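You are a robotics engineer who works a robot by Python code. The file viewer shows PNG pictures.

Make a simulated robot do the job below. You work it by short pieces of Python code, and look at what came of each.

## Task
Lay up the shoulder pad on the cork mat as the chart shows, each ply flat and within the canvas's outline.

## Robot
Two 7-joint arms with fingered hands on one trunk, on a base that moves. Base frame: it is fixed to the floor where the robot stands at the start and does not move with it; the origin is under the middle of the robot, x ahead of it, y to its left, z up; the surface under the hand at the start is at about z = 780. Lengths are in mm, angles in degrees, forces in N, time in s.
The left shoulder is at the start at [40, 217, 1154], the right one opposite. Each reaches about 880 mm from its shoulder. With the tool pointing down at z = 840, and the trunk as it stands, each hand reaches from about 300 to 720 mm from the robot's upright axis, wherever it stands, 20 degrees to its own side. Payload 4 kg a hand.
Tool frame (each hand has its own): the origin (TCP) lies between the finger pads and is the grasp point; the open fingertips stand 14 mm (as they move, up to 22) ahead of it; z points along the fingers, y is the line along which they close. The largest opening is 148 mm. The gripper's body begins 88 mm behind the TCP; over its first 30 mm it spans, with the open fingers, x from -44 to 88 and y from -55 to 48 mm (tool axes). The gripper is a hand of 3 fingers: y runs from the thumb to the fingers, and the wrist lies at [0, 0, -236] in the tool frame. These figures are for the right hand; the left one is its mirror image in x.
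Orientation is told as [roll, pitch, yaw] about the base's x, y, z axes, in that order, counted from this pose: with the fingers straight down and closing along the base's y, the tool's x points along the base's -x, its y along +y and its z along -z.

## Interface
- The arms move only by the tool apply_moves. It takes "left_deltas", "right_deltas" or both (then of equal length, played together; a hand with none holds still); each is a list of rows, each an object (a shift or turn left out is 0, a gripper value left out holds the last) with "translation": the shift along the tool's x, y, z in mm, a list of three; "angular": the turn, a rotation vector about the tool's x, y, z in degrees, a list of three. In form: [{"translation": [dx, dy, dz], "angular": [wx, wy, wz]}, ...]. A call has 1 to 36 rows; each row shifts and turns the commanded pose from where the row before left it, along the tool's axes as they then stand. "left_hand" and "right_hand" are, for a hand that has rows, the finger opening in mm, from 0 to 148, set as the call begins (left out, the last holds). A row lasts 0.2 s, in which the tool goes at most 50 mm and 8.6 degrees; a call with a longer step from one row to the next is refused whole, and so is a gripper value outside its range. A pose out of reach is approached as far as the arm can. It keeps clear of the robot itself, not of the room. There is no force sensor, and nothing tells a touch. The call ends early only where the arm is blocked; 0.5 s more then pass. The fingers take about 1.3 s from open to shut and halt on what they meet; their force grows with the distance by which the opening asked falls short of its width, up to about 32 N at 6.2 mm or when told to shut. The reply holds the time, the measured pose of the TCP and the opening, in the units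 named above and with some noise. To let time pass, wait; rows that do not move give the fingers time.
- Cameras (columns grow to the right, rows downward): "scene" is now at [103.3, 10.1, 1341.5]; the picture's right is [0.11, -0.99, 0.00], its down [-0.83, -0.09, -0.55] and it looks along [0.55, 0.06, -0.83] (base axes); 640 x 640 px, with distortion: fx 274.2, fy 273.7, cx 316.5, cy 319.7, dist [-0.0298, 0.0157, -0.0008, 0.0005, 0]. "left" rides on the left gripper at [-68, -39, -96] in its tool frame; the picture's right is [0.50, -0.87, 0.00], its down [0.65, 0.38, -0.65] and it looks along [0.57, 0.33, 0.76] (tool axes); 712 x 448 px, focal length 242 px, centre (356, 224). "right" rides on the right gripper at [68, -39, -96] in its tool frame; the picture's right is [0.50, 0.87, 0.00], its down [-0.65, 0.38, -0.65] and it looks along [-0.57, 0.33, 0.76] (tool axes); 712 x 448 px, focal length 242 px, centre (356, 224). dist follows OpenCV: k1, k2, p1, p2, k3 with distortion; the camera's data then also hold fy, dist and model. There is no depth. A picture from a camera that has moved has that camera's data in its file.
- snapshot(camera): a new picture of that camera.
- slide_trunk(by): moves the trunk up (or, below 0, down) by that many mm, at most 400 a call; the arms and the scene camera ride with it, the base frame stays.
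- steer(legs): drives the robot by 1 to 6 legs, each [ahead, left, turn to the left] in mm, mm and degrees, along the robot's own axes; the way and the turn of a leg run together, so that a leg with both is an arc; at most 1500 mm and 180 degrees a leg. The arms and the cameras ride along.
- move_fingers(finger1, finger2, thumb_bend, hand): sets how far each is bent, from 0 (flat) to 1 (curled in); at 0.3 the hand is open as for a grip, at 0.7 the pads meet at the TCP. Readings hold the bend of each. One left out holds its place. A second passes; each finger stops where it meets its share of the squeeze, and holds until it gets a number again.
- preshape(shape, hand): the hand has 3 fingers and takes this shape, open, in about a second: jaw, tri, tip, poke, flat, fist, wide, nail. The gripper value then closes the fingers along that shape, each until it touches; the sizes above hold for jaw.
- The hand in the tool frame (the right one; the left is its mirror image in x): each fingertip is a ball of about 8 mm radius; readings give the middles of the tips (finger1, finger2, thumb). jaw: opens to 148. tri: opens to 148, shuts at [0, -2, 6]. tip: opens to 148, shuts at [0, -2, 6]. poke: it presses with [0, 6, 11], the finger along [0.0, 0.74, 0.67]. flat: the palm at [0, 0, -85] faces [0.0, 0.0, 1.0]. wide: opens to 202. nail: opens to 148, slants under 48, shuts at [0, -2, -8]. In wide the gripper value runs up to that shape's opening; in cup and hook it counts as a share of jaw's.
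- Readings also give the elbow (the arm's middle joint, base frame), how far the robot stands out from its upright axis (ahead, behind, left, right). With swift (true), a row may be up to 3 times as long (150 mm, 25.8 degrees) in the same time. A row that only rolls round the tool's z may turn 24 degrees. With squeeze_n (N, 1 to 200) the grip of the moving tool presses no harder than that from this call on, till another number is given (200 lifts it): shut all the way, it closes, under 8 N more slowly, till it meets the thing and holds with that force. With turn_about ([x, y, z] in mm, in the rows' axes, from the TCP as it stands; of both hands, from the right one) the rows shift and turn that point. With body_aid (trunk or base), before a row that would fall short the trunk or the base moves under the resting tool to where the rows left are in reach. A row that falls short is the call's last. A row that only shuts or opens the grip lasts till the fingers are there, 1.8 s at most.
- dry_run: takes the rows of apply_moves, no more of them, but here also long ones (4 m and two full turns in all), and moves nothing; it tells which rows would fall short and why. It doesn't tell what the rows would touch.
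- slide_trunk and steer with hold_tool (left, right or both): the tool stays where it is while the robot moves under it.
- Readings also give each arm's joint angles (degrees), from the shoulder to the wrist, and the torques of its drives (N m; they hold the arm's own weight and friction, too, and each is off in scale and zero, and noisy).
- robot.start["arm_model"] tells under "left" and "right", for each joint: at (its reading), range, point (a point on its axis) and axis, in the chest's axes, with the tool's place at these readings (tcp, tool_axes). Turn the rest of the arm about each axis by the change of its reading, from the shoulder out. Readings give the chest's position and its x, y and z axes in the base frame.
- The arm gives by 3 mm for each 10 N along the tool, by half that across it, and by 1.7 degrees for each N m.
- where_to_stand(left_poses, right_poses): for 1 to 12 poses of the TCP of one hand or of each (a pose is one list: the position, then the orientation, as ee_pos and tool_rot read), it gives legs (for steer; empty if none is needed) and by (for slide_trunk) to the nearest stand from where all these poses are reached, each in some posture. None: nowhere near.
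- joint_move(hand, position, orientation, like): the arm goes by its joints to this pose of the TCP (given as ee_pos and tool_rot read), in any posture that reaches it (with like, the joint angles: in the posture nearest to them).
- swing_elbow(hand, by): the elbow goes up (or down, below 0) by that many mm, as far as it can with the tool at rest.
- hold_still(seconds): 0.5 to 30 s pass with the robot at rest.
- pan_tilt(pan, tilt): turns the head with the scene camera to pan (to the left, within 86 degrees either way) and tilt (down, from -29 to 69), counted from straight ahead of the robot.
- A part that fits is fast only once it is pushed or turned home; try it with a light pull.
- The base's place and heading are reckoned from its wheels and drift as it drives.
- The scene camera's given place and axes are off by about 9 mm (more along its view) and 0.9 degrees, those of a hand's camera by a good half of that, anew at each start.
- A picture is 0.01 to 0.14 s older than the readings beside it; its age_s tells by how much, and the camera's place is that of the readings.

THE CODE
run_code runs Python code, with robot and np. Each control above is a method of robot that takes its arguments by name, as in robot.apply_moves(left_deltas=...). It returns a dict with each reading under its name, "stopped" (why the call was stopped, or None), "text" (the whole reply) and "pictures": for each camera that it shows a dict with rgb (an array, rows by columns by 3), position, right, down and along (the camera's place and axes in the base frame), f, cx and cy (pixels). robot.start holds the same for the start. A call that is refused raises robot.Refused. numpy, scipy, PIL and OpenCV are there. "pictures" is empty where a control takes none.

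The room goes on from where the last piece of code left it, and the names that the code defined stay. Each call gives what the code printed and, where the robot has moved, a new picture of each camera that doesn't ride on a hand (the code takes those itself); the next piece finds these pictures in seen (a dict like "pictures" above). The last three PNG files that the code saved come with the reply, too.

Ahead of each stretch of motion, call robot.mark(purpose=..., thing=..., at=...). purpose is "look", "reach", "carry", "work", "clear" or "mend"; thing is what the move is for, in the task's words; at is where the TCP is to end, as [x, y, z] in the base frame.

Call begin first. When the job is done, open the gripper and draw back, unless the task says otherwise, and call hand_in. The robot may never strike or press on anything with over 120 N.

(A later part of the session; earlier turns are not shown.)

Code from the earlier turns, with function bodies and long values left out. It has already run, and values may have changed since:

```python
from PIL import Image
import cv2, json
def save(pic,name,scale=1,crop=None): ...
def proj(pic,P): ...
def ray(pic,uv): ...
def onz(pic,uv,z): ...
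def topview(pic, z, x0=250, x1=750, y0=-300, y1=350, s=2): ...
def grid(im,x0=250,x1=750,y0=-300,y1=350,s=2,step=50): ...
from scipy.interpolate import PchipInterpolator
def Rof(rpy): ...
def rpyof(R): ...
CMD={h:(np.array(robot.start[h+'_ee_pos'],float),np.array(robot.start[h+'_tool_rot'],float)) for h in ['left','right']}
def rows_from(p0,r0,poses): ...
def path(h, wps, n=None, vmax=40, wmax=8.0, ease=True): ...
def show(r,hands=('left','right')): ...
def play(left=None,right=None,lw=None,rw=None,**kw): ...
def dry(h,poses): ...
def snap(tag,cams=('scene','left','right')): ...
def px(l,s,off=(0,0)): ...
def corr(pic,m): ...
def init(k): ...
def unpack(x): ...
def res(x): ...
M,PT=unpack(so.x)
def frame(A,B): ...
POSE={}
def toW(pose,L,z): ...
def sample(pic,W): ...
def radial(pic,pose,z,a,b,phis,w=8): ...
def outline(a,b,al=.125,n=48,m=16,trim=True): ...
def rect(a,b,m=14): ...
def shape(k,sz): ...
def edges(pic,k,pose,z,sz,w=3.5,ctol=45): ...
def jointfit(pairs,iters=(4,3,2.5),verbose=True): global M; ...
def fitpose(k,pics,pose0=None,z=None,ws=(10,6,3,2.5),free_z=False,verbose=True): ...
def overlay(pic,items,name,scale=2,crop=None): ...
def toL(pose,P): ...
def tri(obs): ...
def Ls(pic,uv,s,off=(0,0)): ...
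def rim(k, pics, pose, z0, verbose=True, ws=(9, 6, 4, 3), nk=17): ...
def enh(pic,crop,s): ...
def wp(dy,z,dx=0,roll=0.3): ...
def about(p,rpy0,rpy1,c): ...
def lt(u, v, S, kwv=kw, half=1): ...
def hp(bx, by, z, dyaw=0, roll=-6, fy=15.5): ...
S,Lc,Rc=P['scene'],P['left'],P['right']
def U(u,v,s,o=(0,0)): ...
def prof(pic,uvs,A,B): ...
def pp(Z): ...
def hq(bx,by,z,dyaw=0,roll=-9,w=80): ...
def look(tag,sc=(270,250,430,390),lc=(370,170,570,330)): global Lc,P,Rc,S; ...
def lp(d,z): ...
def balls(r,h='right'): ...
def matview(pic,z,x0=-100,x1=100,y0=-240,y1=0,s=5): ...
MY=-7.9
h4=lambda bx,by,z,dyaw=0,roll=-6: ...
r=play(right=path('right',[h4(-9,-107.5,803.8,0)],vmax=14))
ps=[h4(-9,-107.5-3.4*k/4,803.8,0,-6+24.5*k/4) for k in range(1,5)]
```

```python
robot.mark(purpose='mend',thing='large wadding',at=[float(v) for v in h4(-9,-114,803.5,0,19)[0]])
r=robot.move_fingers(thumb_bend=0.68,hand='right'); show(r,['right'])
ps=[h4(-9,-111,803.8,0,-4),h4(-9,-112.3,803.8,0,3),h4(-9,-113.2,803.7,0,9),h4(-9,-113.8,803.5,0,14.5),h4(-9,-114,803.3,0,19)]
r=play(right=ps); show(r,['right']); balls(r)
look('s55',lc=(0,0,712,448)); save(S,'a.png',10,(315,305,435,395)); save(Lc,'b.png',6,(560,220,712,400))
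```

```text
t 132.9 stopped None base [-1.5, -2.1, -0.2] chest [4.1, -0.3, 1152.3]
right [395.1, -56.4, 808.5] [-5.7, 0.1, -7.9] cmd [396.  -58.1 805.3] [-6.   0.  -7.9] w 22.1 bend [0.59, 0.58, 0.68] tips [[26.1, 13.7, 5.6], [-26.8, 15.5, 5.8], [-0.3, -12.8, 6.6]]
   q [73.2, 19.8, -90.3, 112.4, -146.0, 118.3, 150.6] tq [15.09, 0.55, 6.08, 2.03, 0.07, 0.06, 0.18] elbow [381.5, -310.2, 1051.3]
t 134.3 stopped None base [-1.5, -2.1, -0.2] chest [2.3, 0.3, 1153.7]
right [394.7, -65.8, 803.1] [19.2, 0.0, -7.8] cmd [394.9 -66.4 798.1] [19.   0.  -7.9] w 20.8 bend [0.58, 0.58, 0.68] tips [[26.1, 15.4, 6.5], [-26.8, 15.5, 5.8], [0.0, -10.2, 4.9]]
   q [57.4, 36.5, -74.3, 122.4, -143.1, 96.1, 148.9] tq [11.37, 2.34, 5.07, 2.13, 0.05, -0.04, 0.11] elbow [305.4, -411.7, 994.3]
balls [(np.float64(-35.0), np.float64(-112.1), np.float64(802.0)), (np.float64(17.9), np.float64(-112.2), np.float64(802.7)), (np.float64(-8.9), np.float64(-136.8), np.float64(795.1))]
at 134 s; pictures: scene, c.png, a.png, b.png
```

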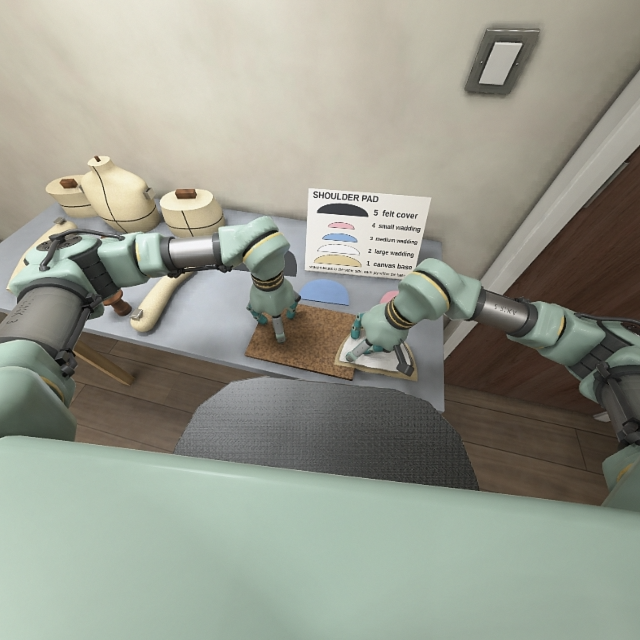

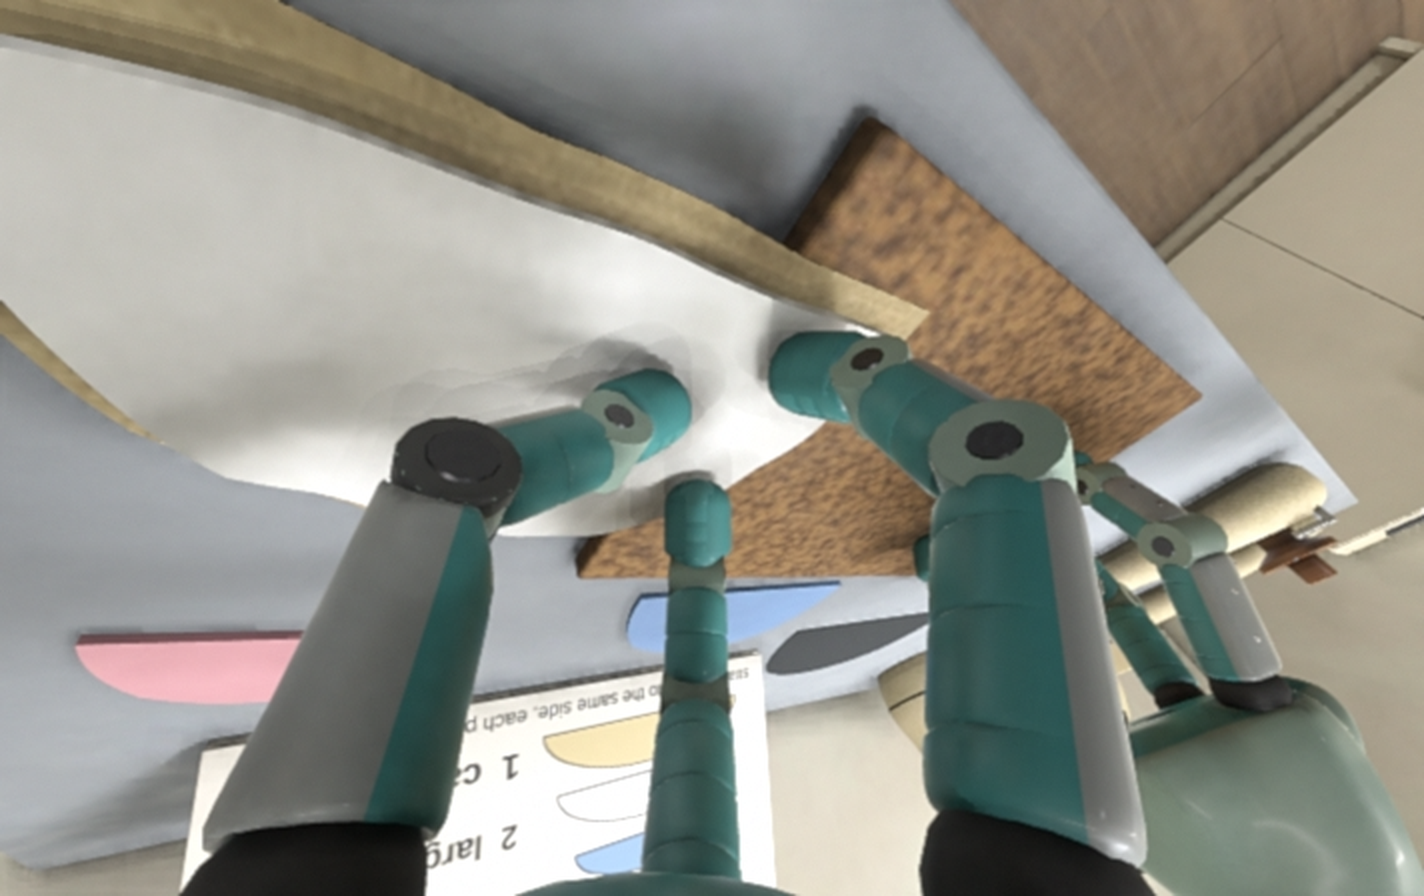

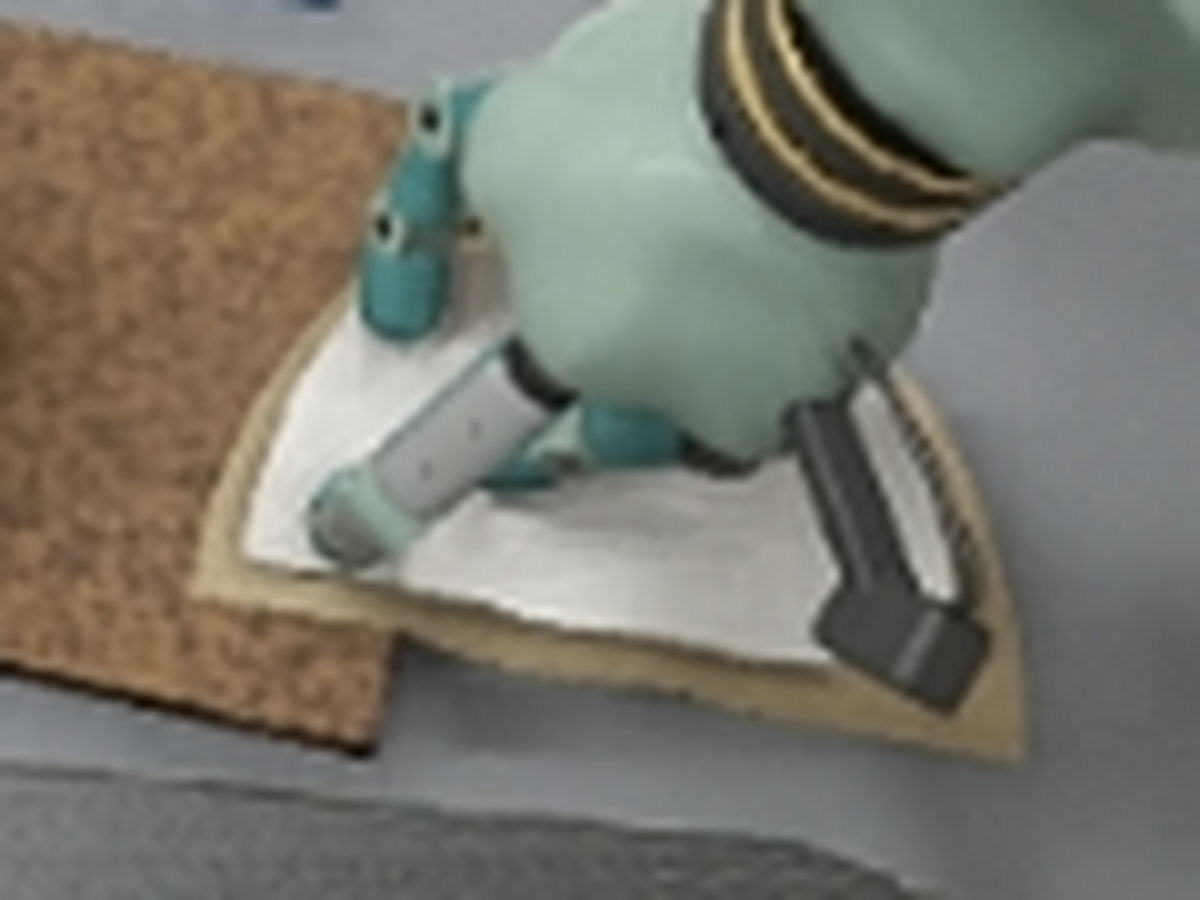

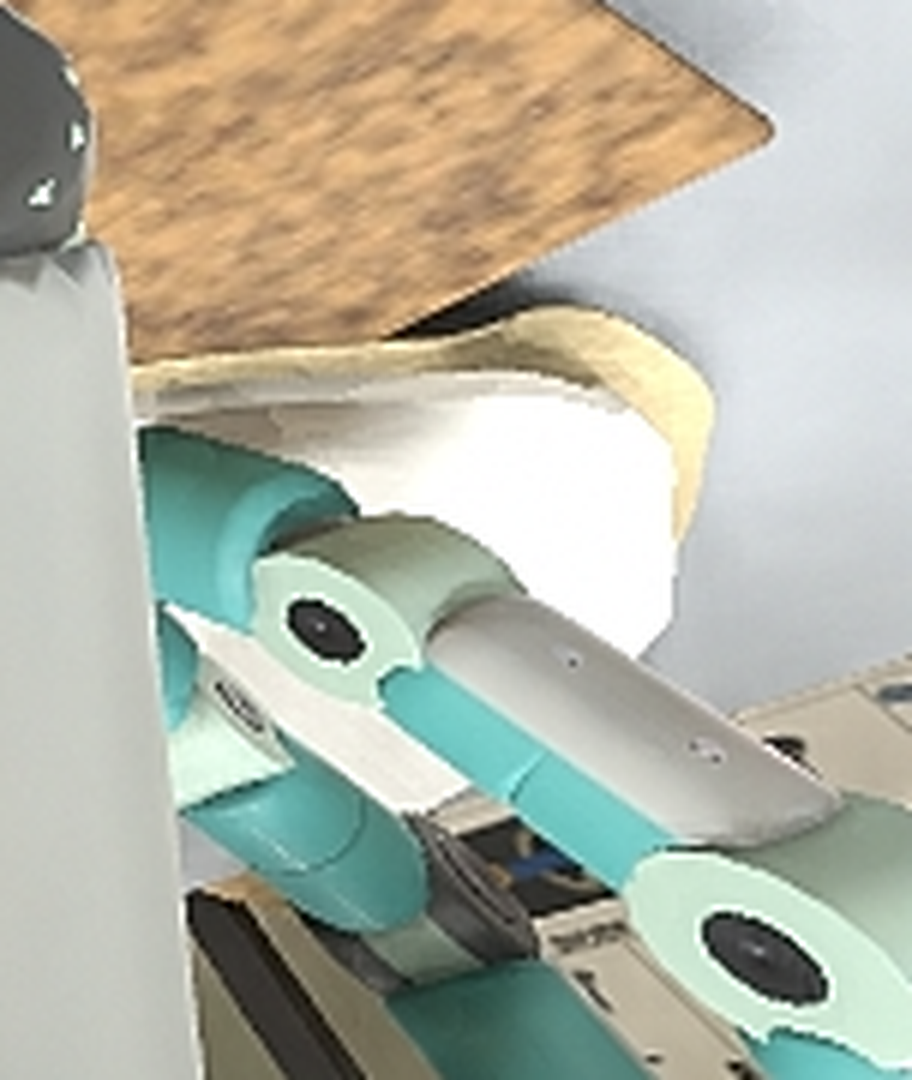

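```python
r=play(right=[h4(-9,-114.7,801.8,0,19),h4(-9,-115,800.5,0,19)]); balls(r)
Pa=snap('s56',['right','scene']); save(Pa['right'],'b.png',2)
r=play(right=path('right',[h4(-9,-114,808,0,17),h4(-9,-116,835,0,0)],n=5)); balls(r)
P=snap('s57'); S,Lc,Rc=P['scene'],P['left'],P['right']
save(S,'a.png',10,(315,305,435,395)); save(Rc,'c.png',2)
```

```text
balls [(np.float64(-34.9), np.float64(-112.1), np.float64(801.8)), (np.float64(18.0), np.float64(-112.1), np.float64(802.5)), (np.float64(-8.8), np.float64(-136.7), np.float64(794.8))]
balls [(np.float64(-36.1), np.float64(-116.3), np.float64(829.3)), (np.float64(17.3), np.float64(-114.4), np.float64(829.9)), (np.float64(-9.0), np.float64(-143.0), np.float64(830.2))]
at 136 s; pictures: scene, b.png, a.png, c.png
```

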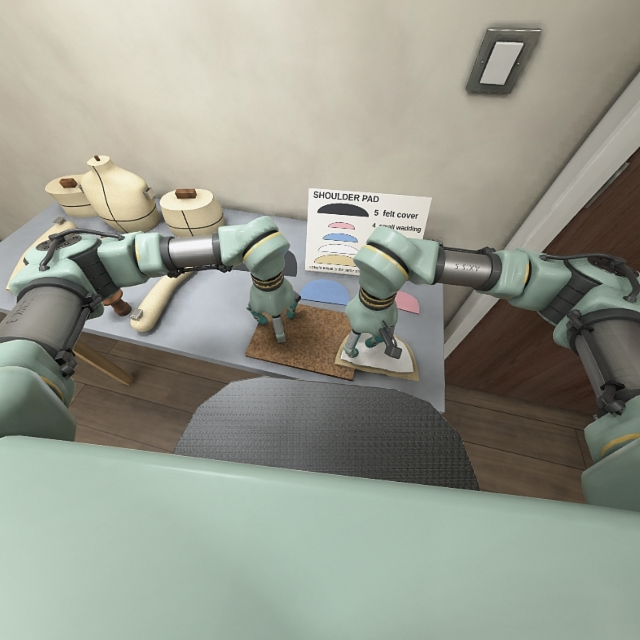

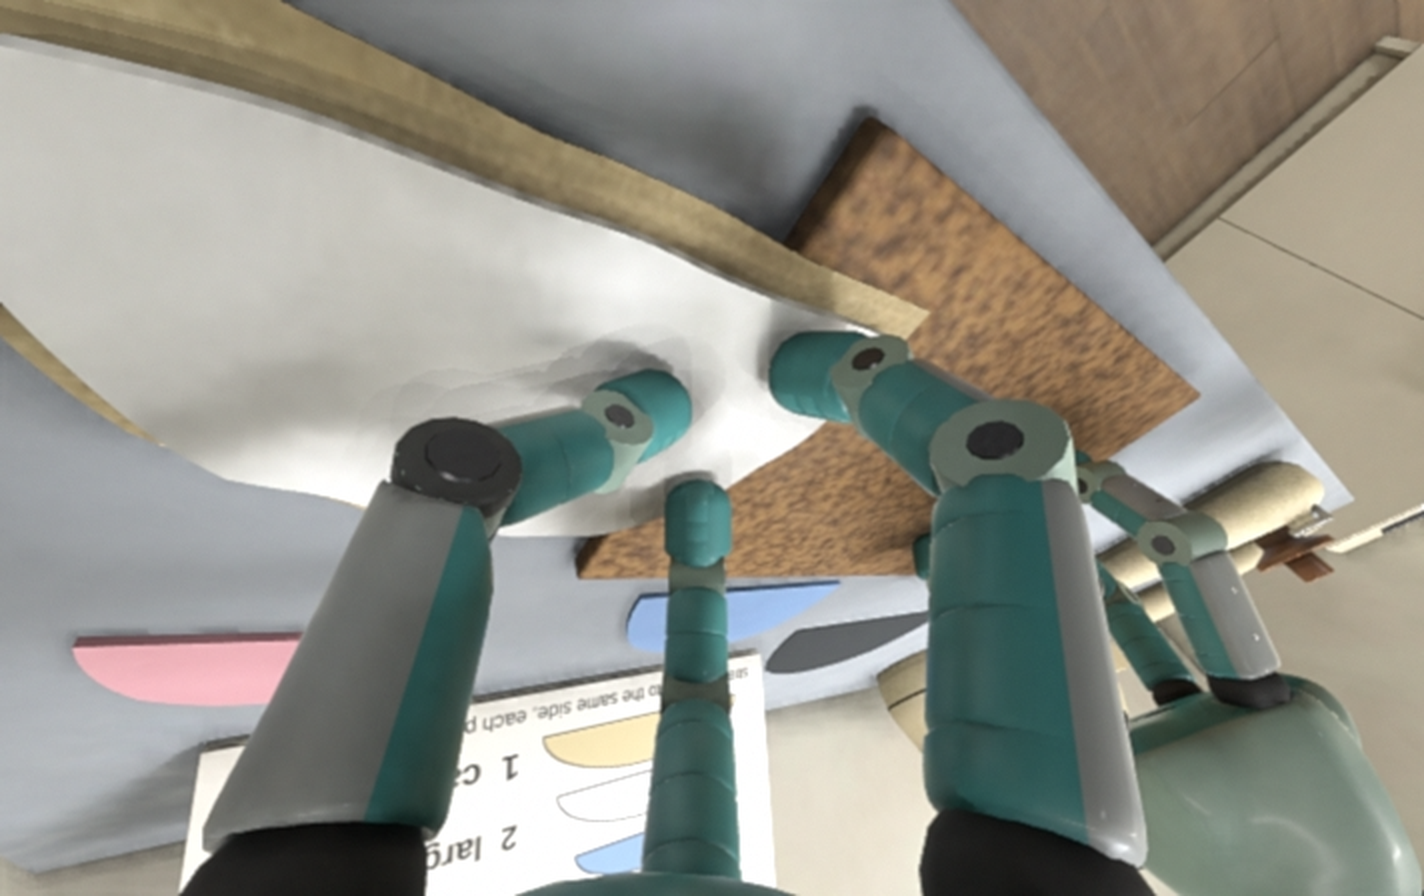

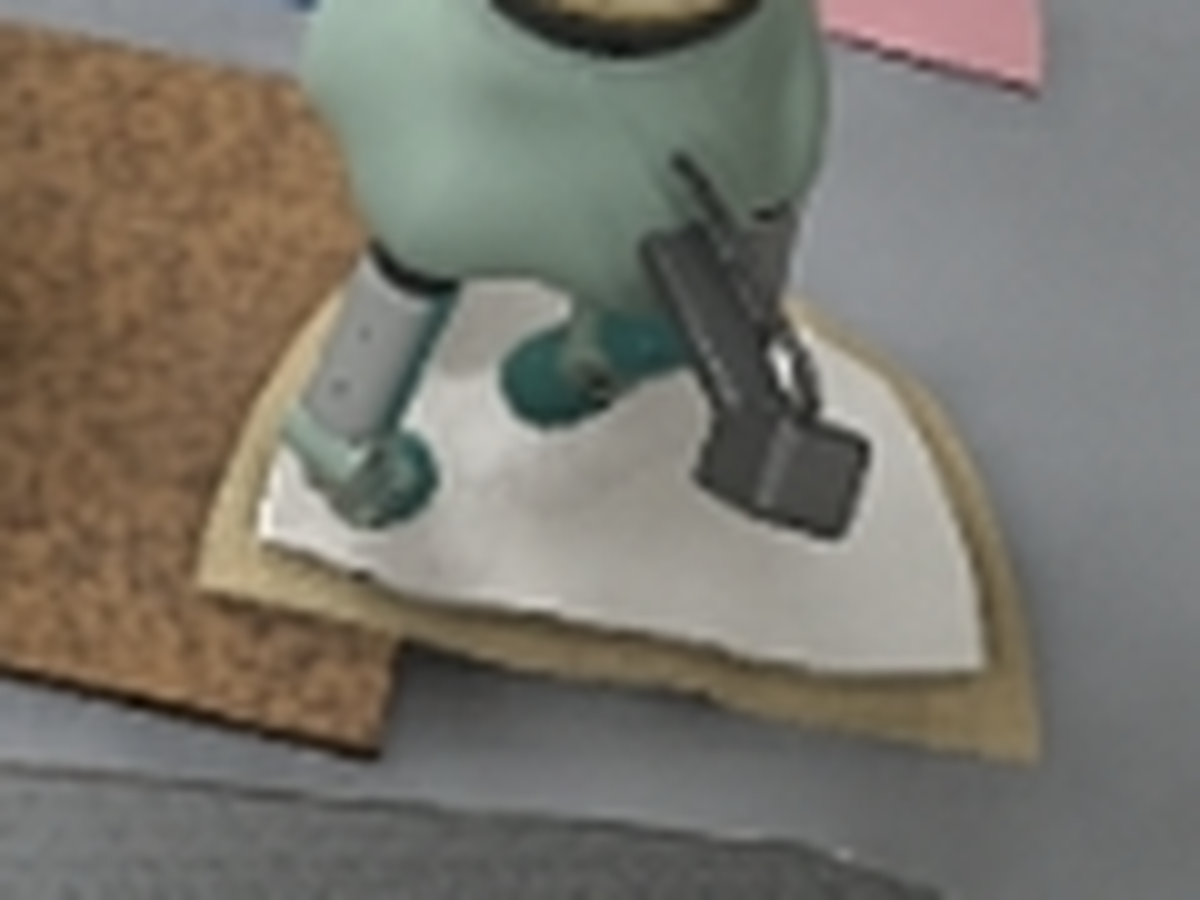

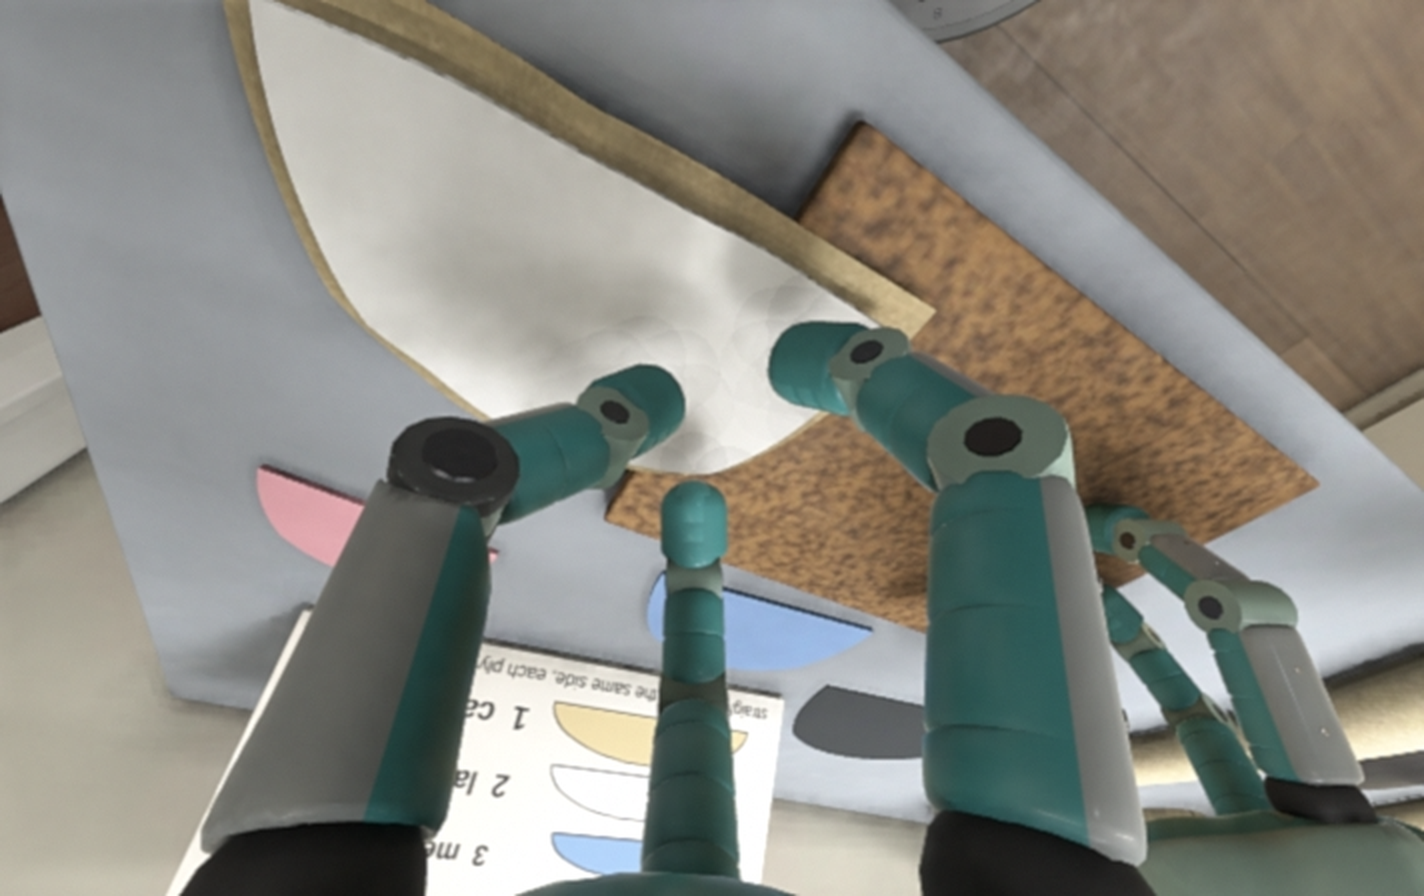

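```python
o=(315,305); qs=corr(S,M['scene'])
fitpose('m',[S],ws=(8,5,3,2.5)); fitpose('m',[Rc],ws=(8,5,3,2.5))
cL=tri([(S,U(197,590,10,o)),(Rc,U(936,313,2))]); cR=onz(qs,U(1040,766,10,o),782.7)
for n,p in dict(cL=cL,cR=cR).items(): print(n,np.round(p,1),np.round(toL(POSE['m'],np.ravel(p)),1))
cL=onz(qs,U(197,590,10,o),792.5)
sh=toW([0,0,MY],[11,0],0)
pp(prof(S,[U(u,v,10,o) for u,v in [(259,540),(310,553),(360,574),(400,592),(450,602),(520,610),(600,622),(660,635),(720,648),(780,662),(850,671),(920,671),(985,668)]],np.ravel(cL)+sh,np.ravel(cR)+sh))
pp(prof(S,[U(u,v,10,o) for u,v in [(197,590),(260,604),(330,622),(400,641),(470,657),(560,672),(640,686),(700,697),(760,718),(850,735),(940,750),(1040,766)]],cL,cR))
Image.fromarray(matview(Rc,790,y0=-290,y1=-50)).save('b.png'); Image.fromarray(matview(S,790,y0=-290,y1=-50)).save('a.png'); save(Lc,'c.png',6,(560,220,712,400))
```

```text
m pose [421.02  61.13  -7.96] z 790.4 n [31] mad px 0.12 p90 0.24
m pose [421.91  60.9   -7.92] z 790.4 n [33] mad px 0.24 p90 1.31
cL [350.6  -8.7 799.7] [-60.4 -78.2]
cR [[ 333.1 -194.7  782.7]] [ -52.2 -264.9]
 by [ -90 -101 -113 -123 -134 -149 -167 -180 -193 -207 -221 -235 -247]
  z [800.3 798.5 792.7 787.3 787.  789.4 790.8 789.9 788.9 787.4 789.3 795.7 802.8]
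ang [ -9 -27 -29  -2   9   5  -4  -4  -6   7  25  31]
 by [ -79  -93 -109 -125 -140 -160 -178 -191 -205 -225 -244 -265]
  z [792.5 791.4 788.8 785.8 784.2 785.2 785.7 785.7 780.6 780.5 781.4 782.7]
ang [ -5  -9 -11  -6   3   2   0 -20   0   3   4]
at 136 s; pictures: b.png, a.png, c.png
```

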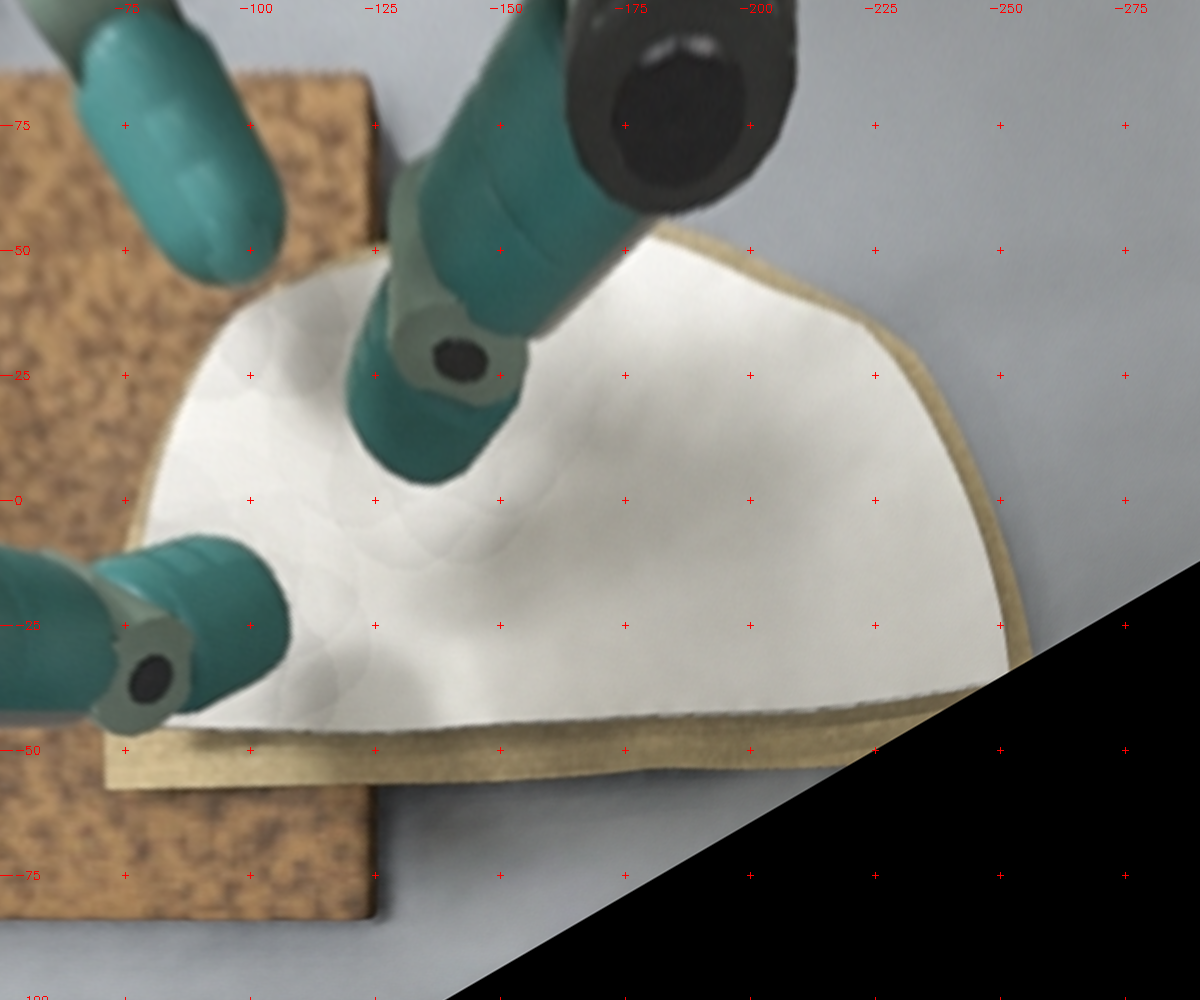

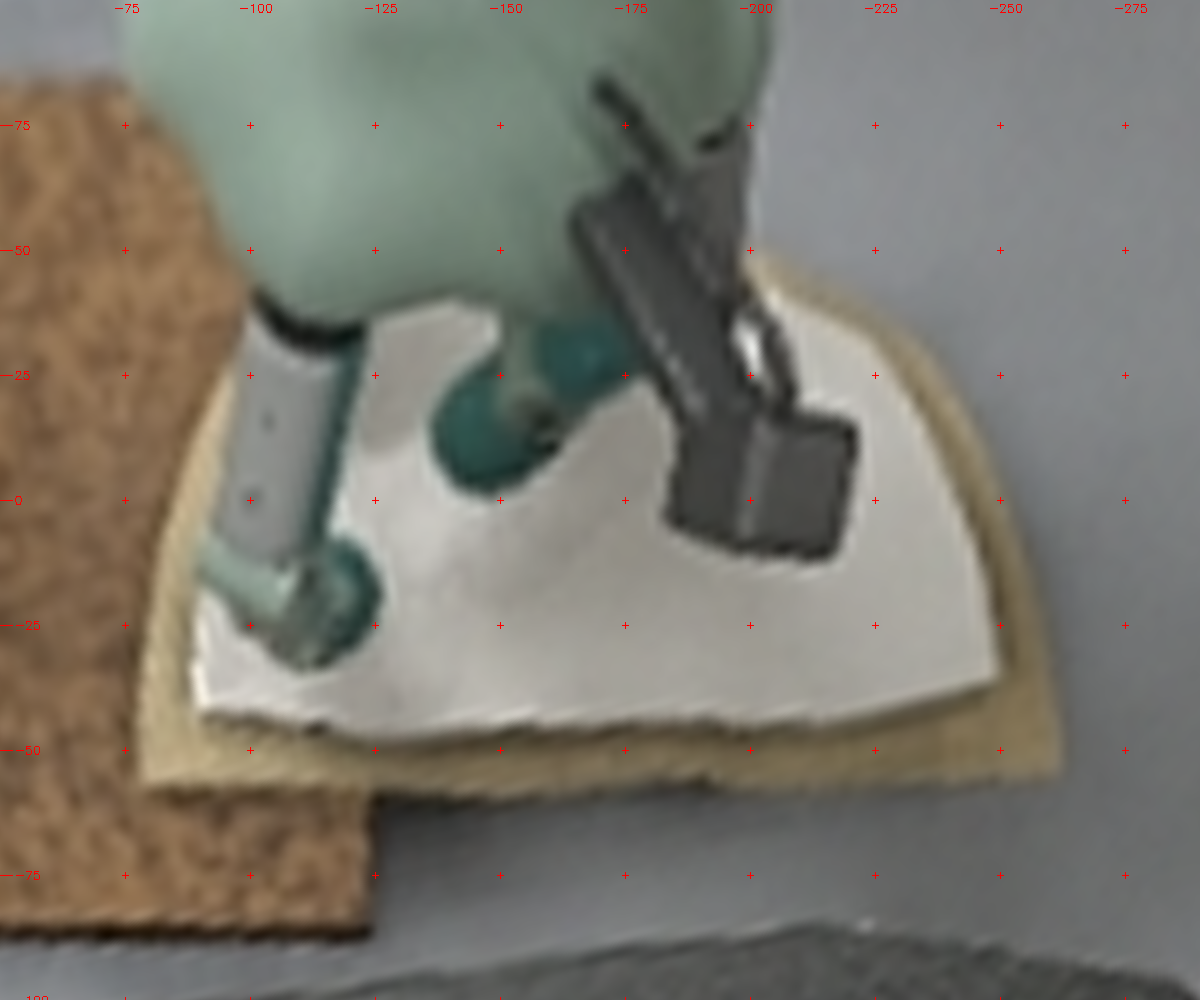

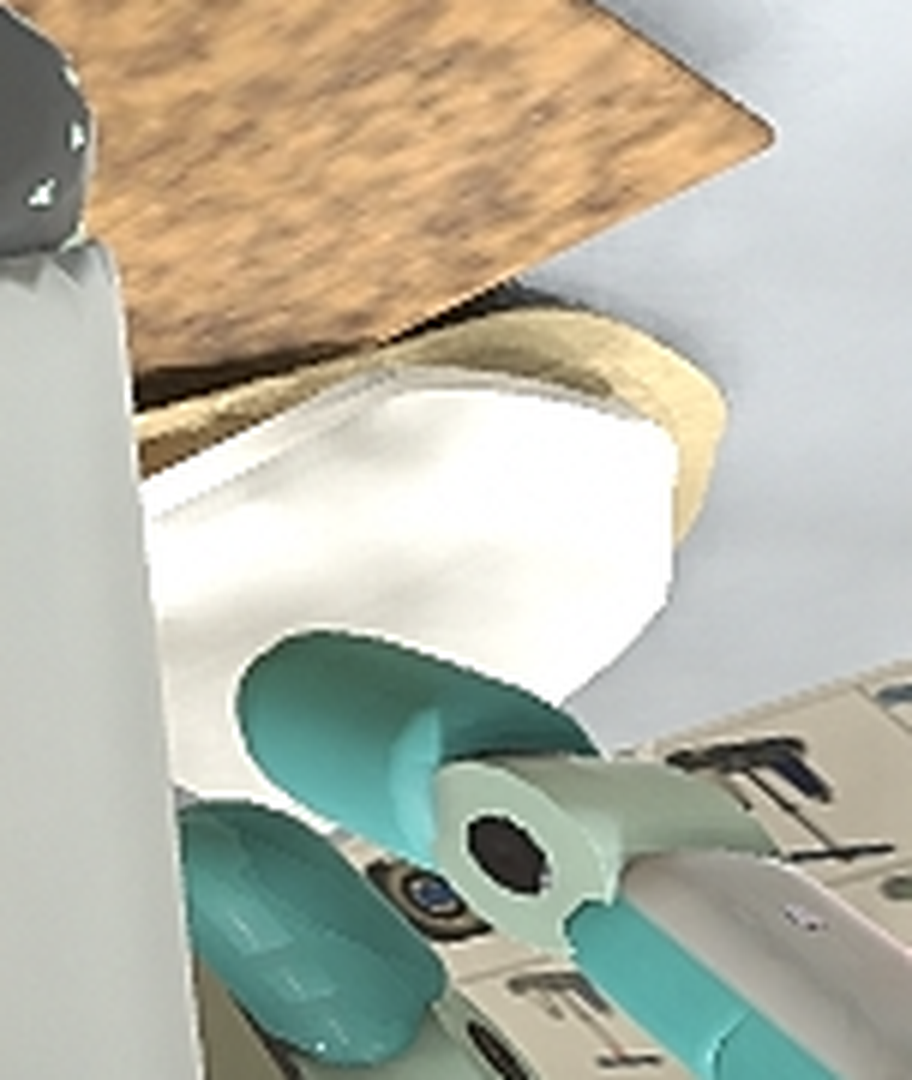

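```python
def curve3(picA,uvA,picB,uvB):
    # for each point of curve A, the crossing with polyline B
    qa=corr(picA,M[picA['cam']]); qb=corr(picB,M[picB['cam']]); da=ray(qa,np.array(uvA)); 
    uvB=np.array(uvB); t=np.linspace(0,len(uvB)-1,400); uvd=PchipInterpolator(np.arange(len(uvB)),uvB,axis=0)(t); db=ray(qb,uvd); db/=np.linalg.norm(db,axis=1,keepdims=True)
    out=[]; bl=qb['position']-qa['position']
    for d in da:
        n=np.cross(d,bl); n/=np.linalg.norm(n); e=db@n; j=np.argmin(abs(e))
        lam=np.linalg.lstsq(np.c_[d,-db[j]],bl,rcond=None)[0]; W=qa['position']+lam[0]*d
        out.append(np.r_[toL(POSE['m'],W),W[2],abs(e[j])*1000])
    return np.array(out)
save(Rc,'c.png',4,(100,0,480,200))
```

```text
at 136 s; pictures: c.png
```

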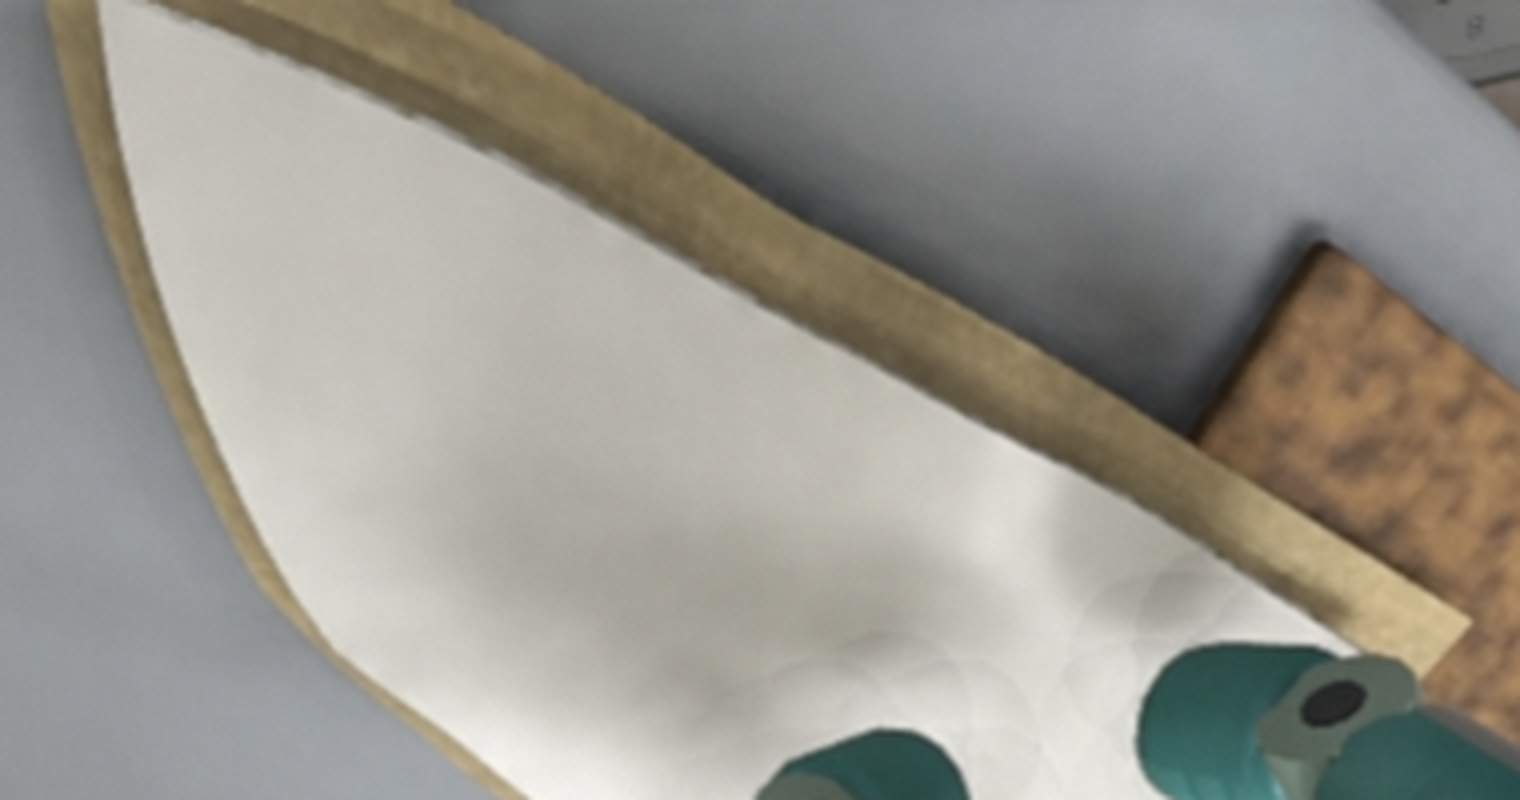

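```python
np.set_printoptions(suppress=True,linewidth=160)
o2=(100,0)
wb=[U(u,v,4,o2) for u,v in [(140,0),(300,68),(420,120),(560,190),(720,277),(900,378),(1060,467),(1200,545),(1360,655)]]
cb=[U(u,v,4,o2) for u,v in [(455,0),(620,105),(780,208),(900,272),(1040,350),(1200,443),(1340,535),(1472,622)]]
print(np.round(curve3(S,[U(u,v,10,o) for u,v in [(259,540),(310,553),(360,574),(400,592),(450,602),(520,610),(600,622),(660,635),(720,648),(780,662),(850,671),(920,671),(985,668)]],Rc,wb),1).T)
print(np.round(curve3(S,[U(u,v,10,o) for u,v in [(197,590),(260,604),(330,622),(400,641),(470,657),(560,672),(640,686),(700,697),(760,718),(850,735),(940,750),(1040,766)]],Rc,cb),1).T)
```

```text
[[ -47.2  -48.3  -46.7  -44.3  -43.2  -43.6  -43.6  -42.8  -41.5  -39.9  -38.6  -37.5  -34.2]
 [ -89.9 -101.4 -113.1 -122.8 -134.2 -149.4 -166.8 -180.3 -194.  -208.1 -223.3 -237.2 -250.8]
 [ 799.3  800.8  792.6  782.9  781.   785.7  788.3  786.7  784.2  780.3  780.8  786.   787.6]
 [   0.6    0.3    0.8    0.1    0.4    0.8    1.3    0.9    0.2    1.     0.6    0.2   11.2]]
[[ -57.7  -57.4  -57.2  -56.4  -55.2  -53.8  -51.8  -51.3  -50.4  -50.   -37.9  -29.8]
 [ -78.6  -92.9 -108.7 -124.7 -140.6 -160.6 -178.7 -191.9 -206.5 -226.3 -252.1 -279. ]
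 [ 789.5  788.9  787.4  783.8  780.8  780.4  778.   778.   771.8  772.4  748.7  734.5]
 [   0.5    0.7    0.     0.6    0.2    0.1    0.5    0.9    0.6    3.4   81.2  138.7]]
at 136 s; pictures: none, as the robot has not moved
```

```python
POSE['m']=np.array([421.3,60.9,-7.93]); MY=-7.93
robot.mark(purpose='mend',thing='large wadding',at=[float(v) for v in h4(-4,-8,803.8,-5)[0]])
R1=[h4(-9,-110,826,0,-3),h4(-9,-106,816,0,-6),h4(-9,-105,808,0,-6),h4(-9,-105,803.8,0,-6)]
sv=CMD['right']; CMD['right']=R1[-1]; R2=path('right',[h4(-4,-8,803.8,-5)],n=8); CMD['right']=sv
pL=CMD['left'][0]
Lp=path('left',[(pL+[0,0,25],[0,0,50]),(pL+[45,35,105],[0,0,50]),([590,240,985],[0,0,50])],n=12)
r=play(right=R1+R2,left=Lp,lw=148); show(r); balls(r)
look('s58'); Image.fromarray(matview(S,793,y0=-200,y1=40)).save('a.png'); save(Lc,'b.png',6,(350,180,530,320))
```

```text
t 139.3 stopped None base [-1.5, -2.1, -0.2] chest [4.6, 1.2, 1155.5]
left [588.7, 240.2, 987.1] [-0.1, 0.0, 50.0] cmd [590. 240. 985.] [ 0.  0. 50.] w 147.7 bend [0.3, 0.3, 0.3] tips [[-71.3, 40.8, 6.4], [71.7, 40.6, 6.3], [0.4, -81.4, 5.3]]
   q [95.6, 34.5, -86.7, 75.4, -128.2, 120.0, -39.8] tq [20.29, -0.49, 6.89, 0.69, -0.08, -0.08, 0.01] elbow [357.3, 399.3, 1188.2]
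right [412.2, 41.5, 807.7] [-5.9, 0.2, -13.1] cmd [413.5  40.4 805.3] [ -6.    0.  -12.9] w 18.7 bend [0.6, 0.59, 0.68] tips [[25.6, 9.9, 5.5], [-27.1, 11.0, 4.8], [-0.8, -13.0, 5.5]]
   q [72.7, 4.5, -89.1, 96.0, -146.6, 119.6, 153.5] tq [14.61, -1.8, 6.8, 2.31, -0.05, -0.68, 0.19] elbow [389.4, -214.4, 1048.1]
balls [(np.float64(-31.0), np.float64(-8.9), np.float64(801.3)), (np.float64(21.6), np.float64(-12.5), np.float64(801.7)), (np.float64(-6.8), np.float64(-34.0), np.float64(803.6))]
at 139 s; pictures: scene, c.png, a.png, b.png
```

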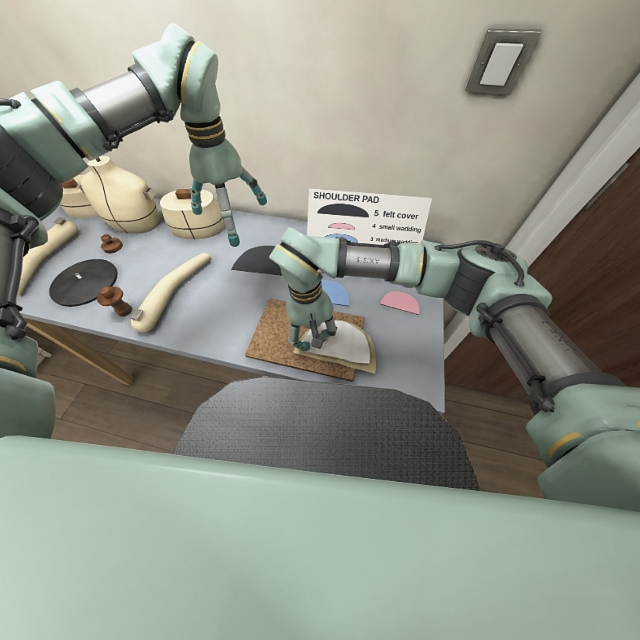

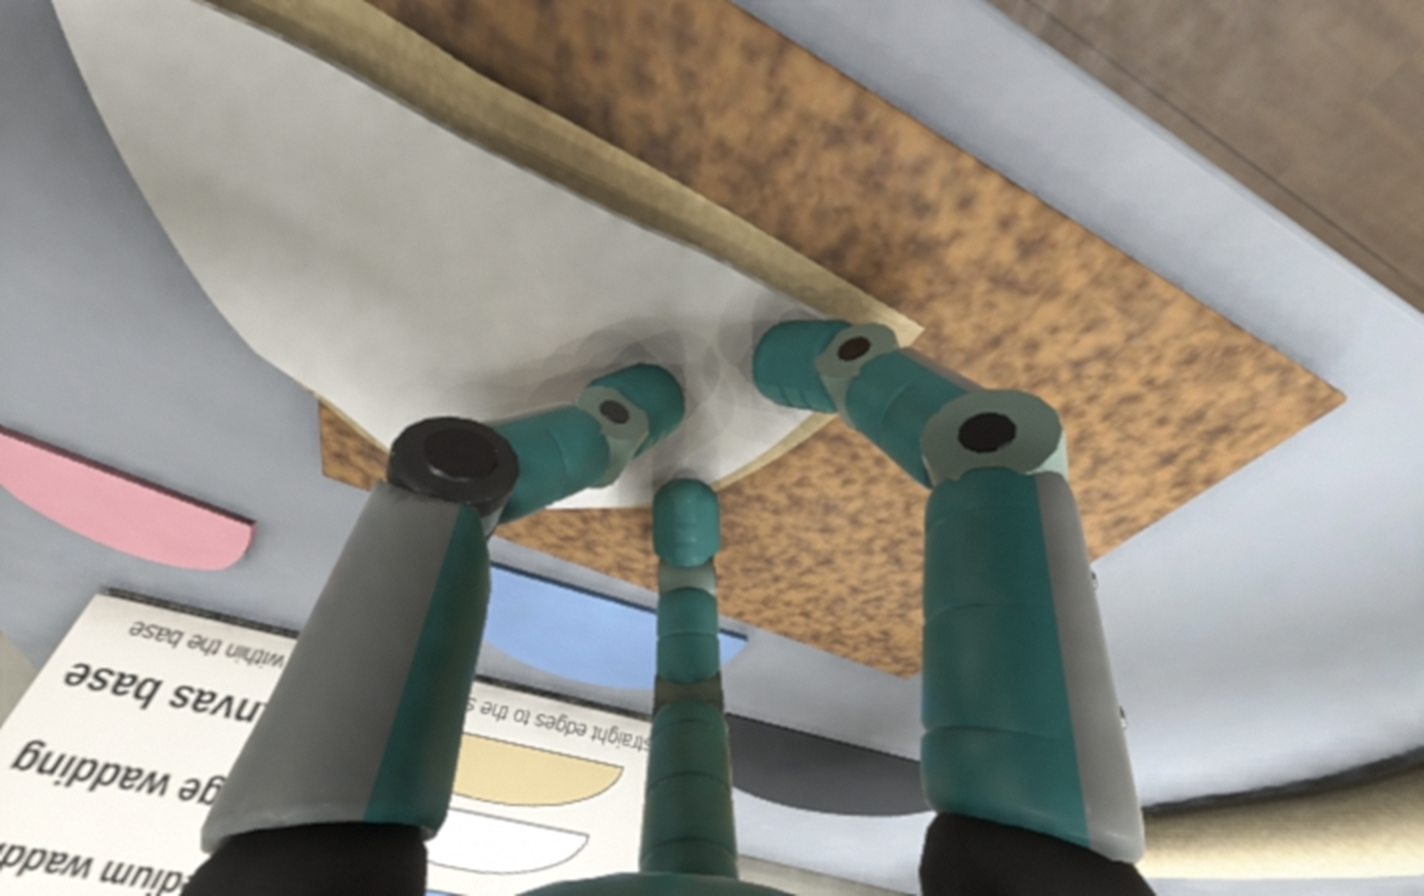

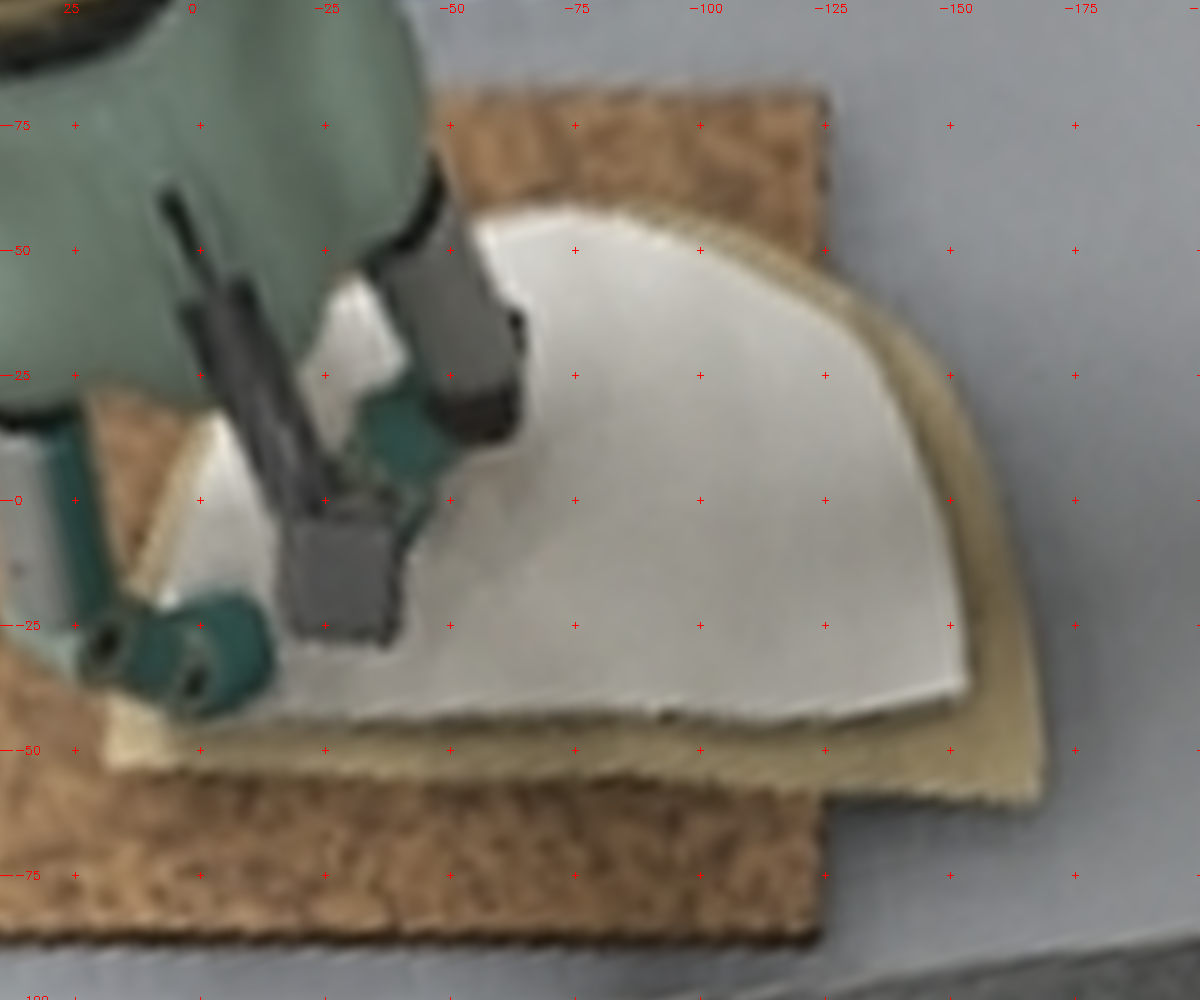

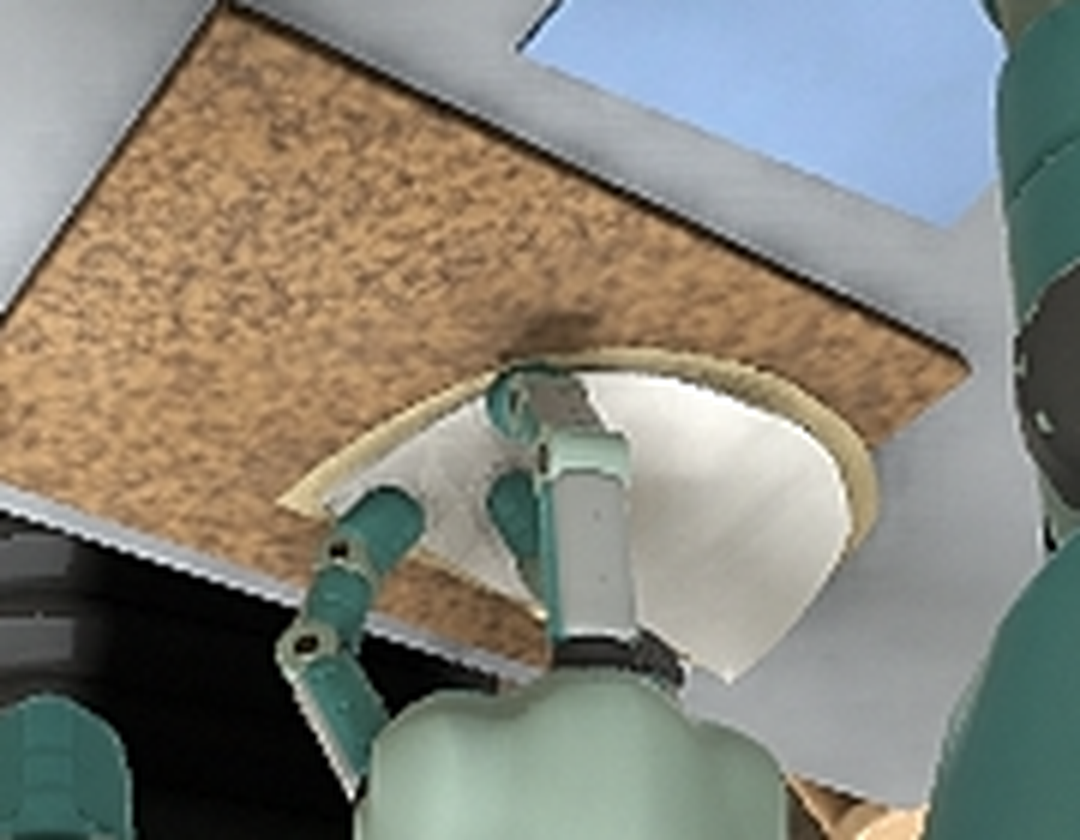

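```python
robot.mark(purpose='mend',thing='large wadding',at=[float(v) for v in h4(-8,-113.3,802,0,19)[0]])
ps=path('right',[h4(-4,-13,817,-5,-5),h4(-6,-60,830,-2.5,6),h4(-8,-110,826,0,17.5),h4(-8,-113.3,817,0,19)],n=7)+[h4(-8,-113.3,z,0,19) for z in (811,806,802)]
r=play(right=ps); balls(r)
look('s59'); save(S,'a.png',10,(295,305,415,395)); save(Lc,'b.png',6,(350,180,530,320))
```

```text
balls [(np.float64(-35.4), np.float64(-113.4), np.float64(803.0)), (np.float64(18.9), np.float64(-114.4), np.float64(803.0)), (np.float64(-8.0), np.float64(-136.1), np.float64(796.4))]
at 142 s; pictures: scene, c.png, a.png, b.png
```

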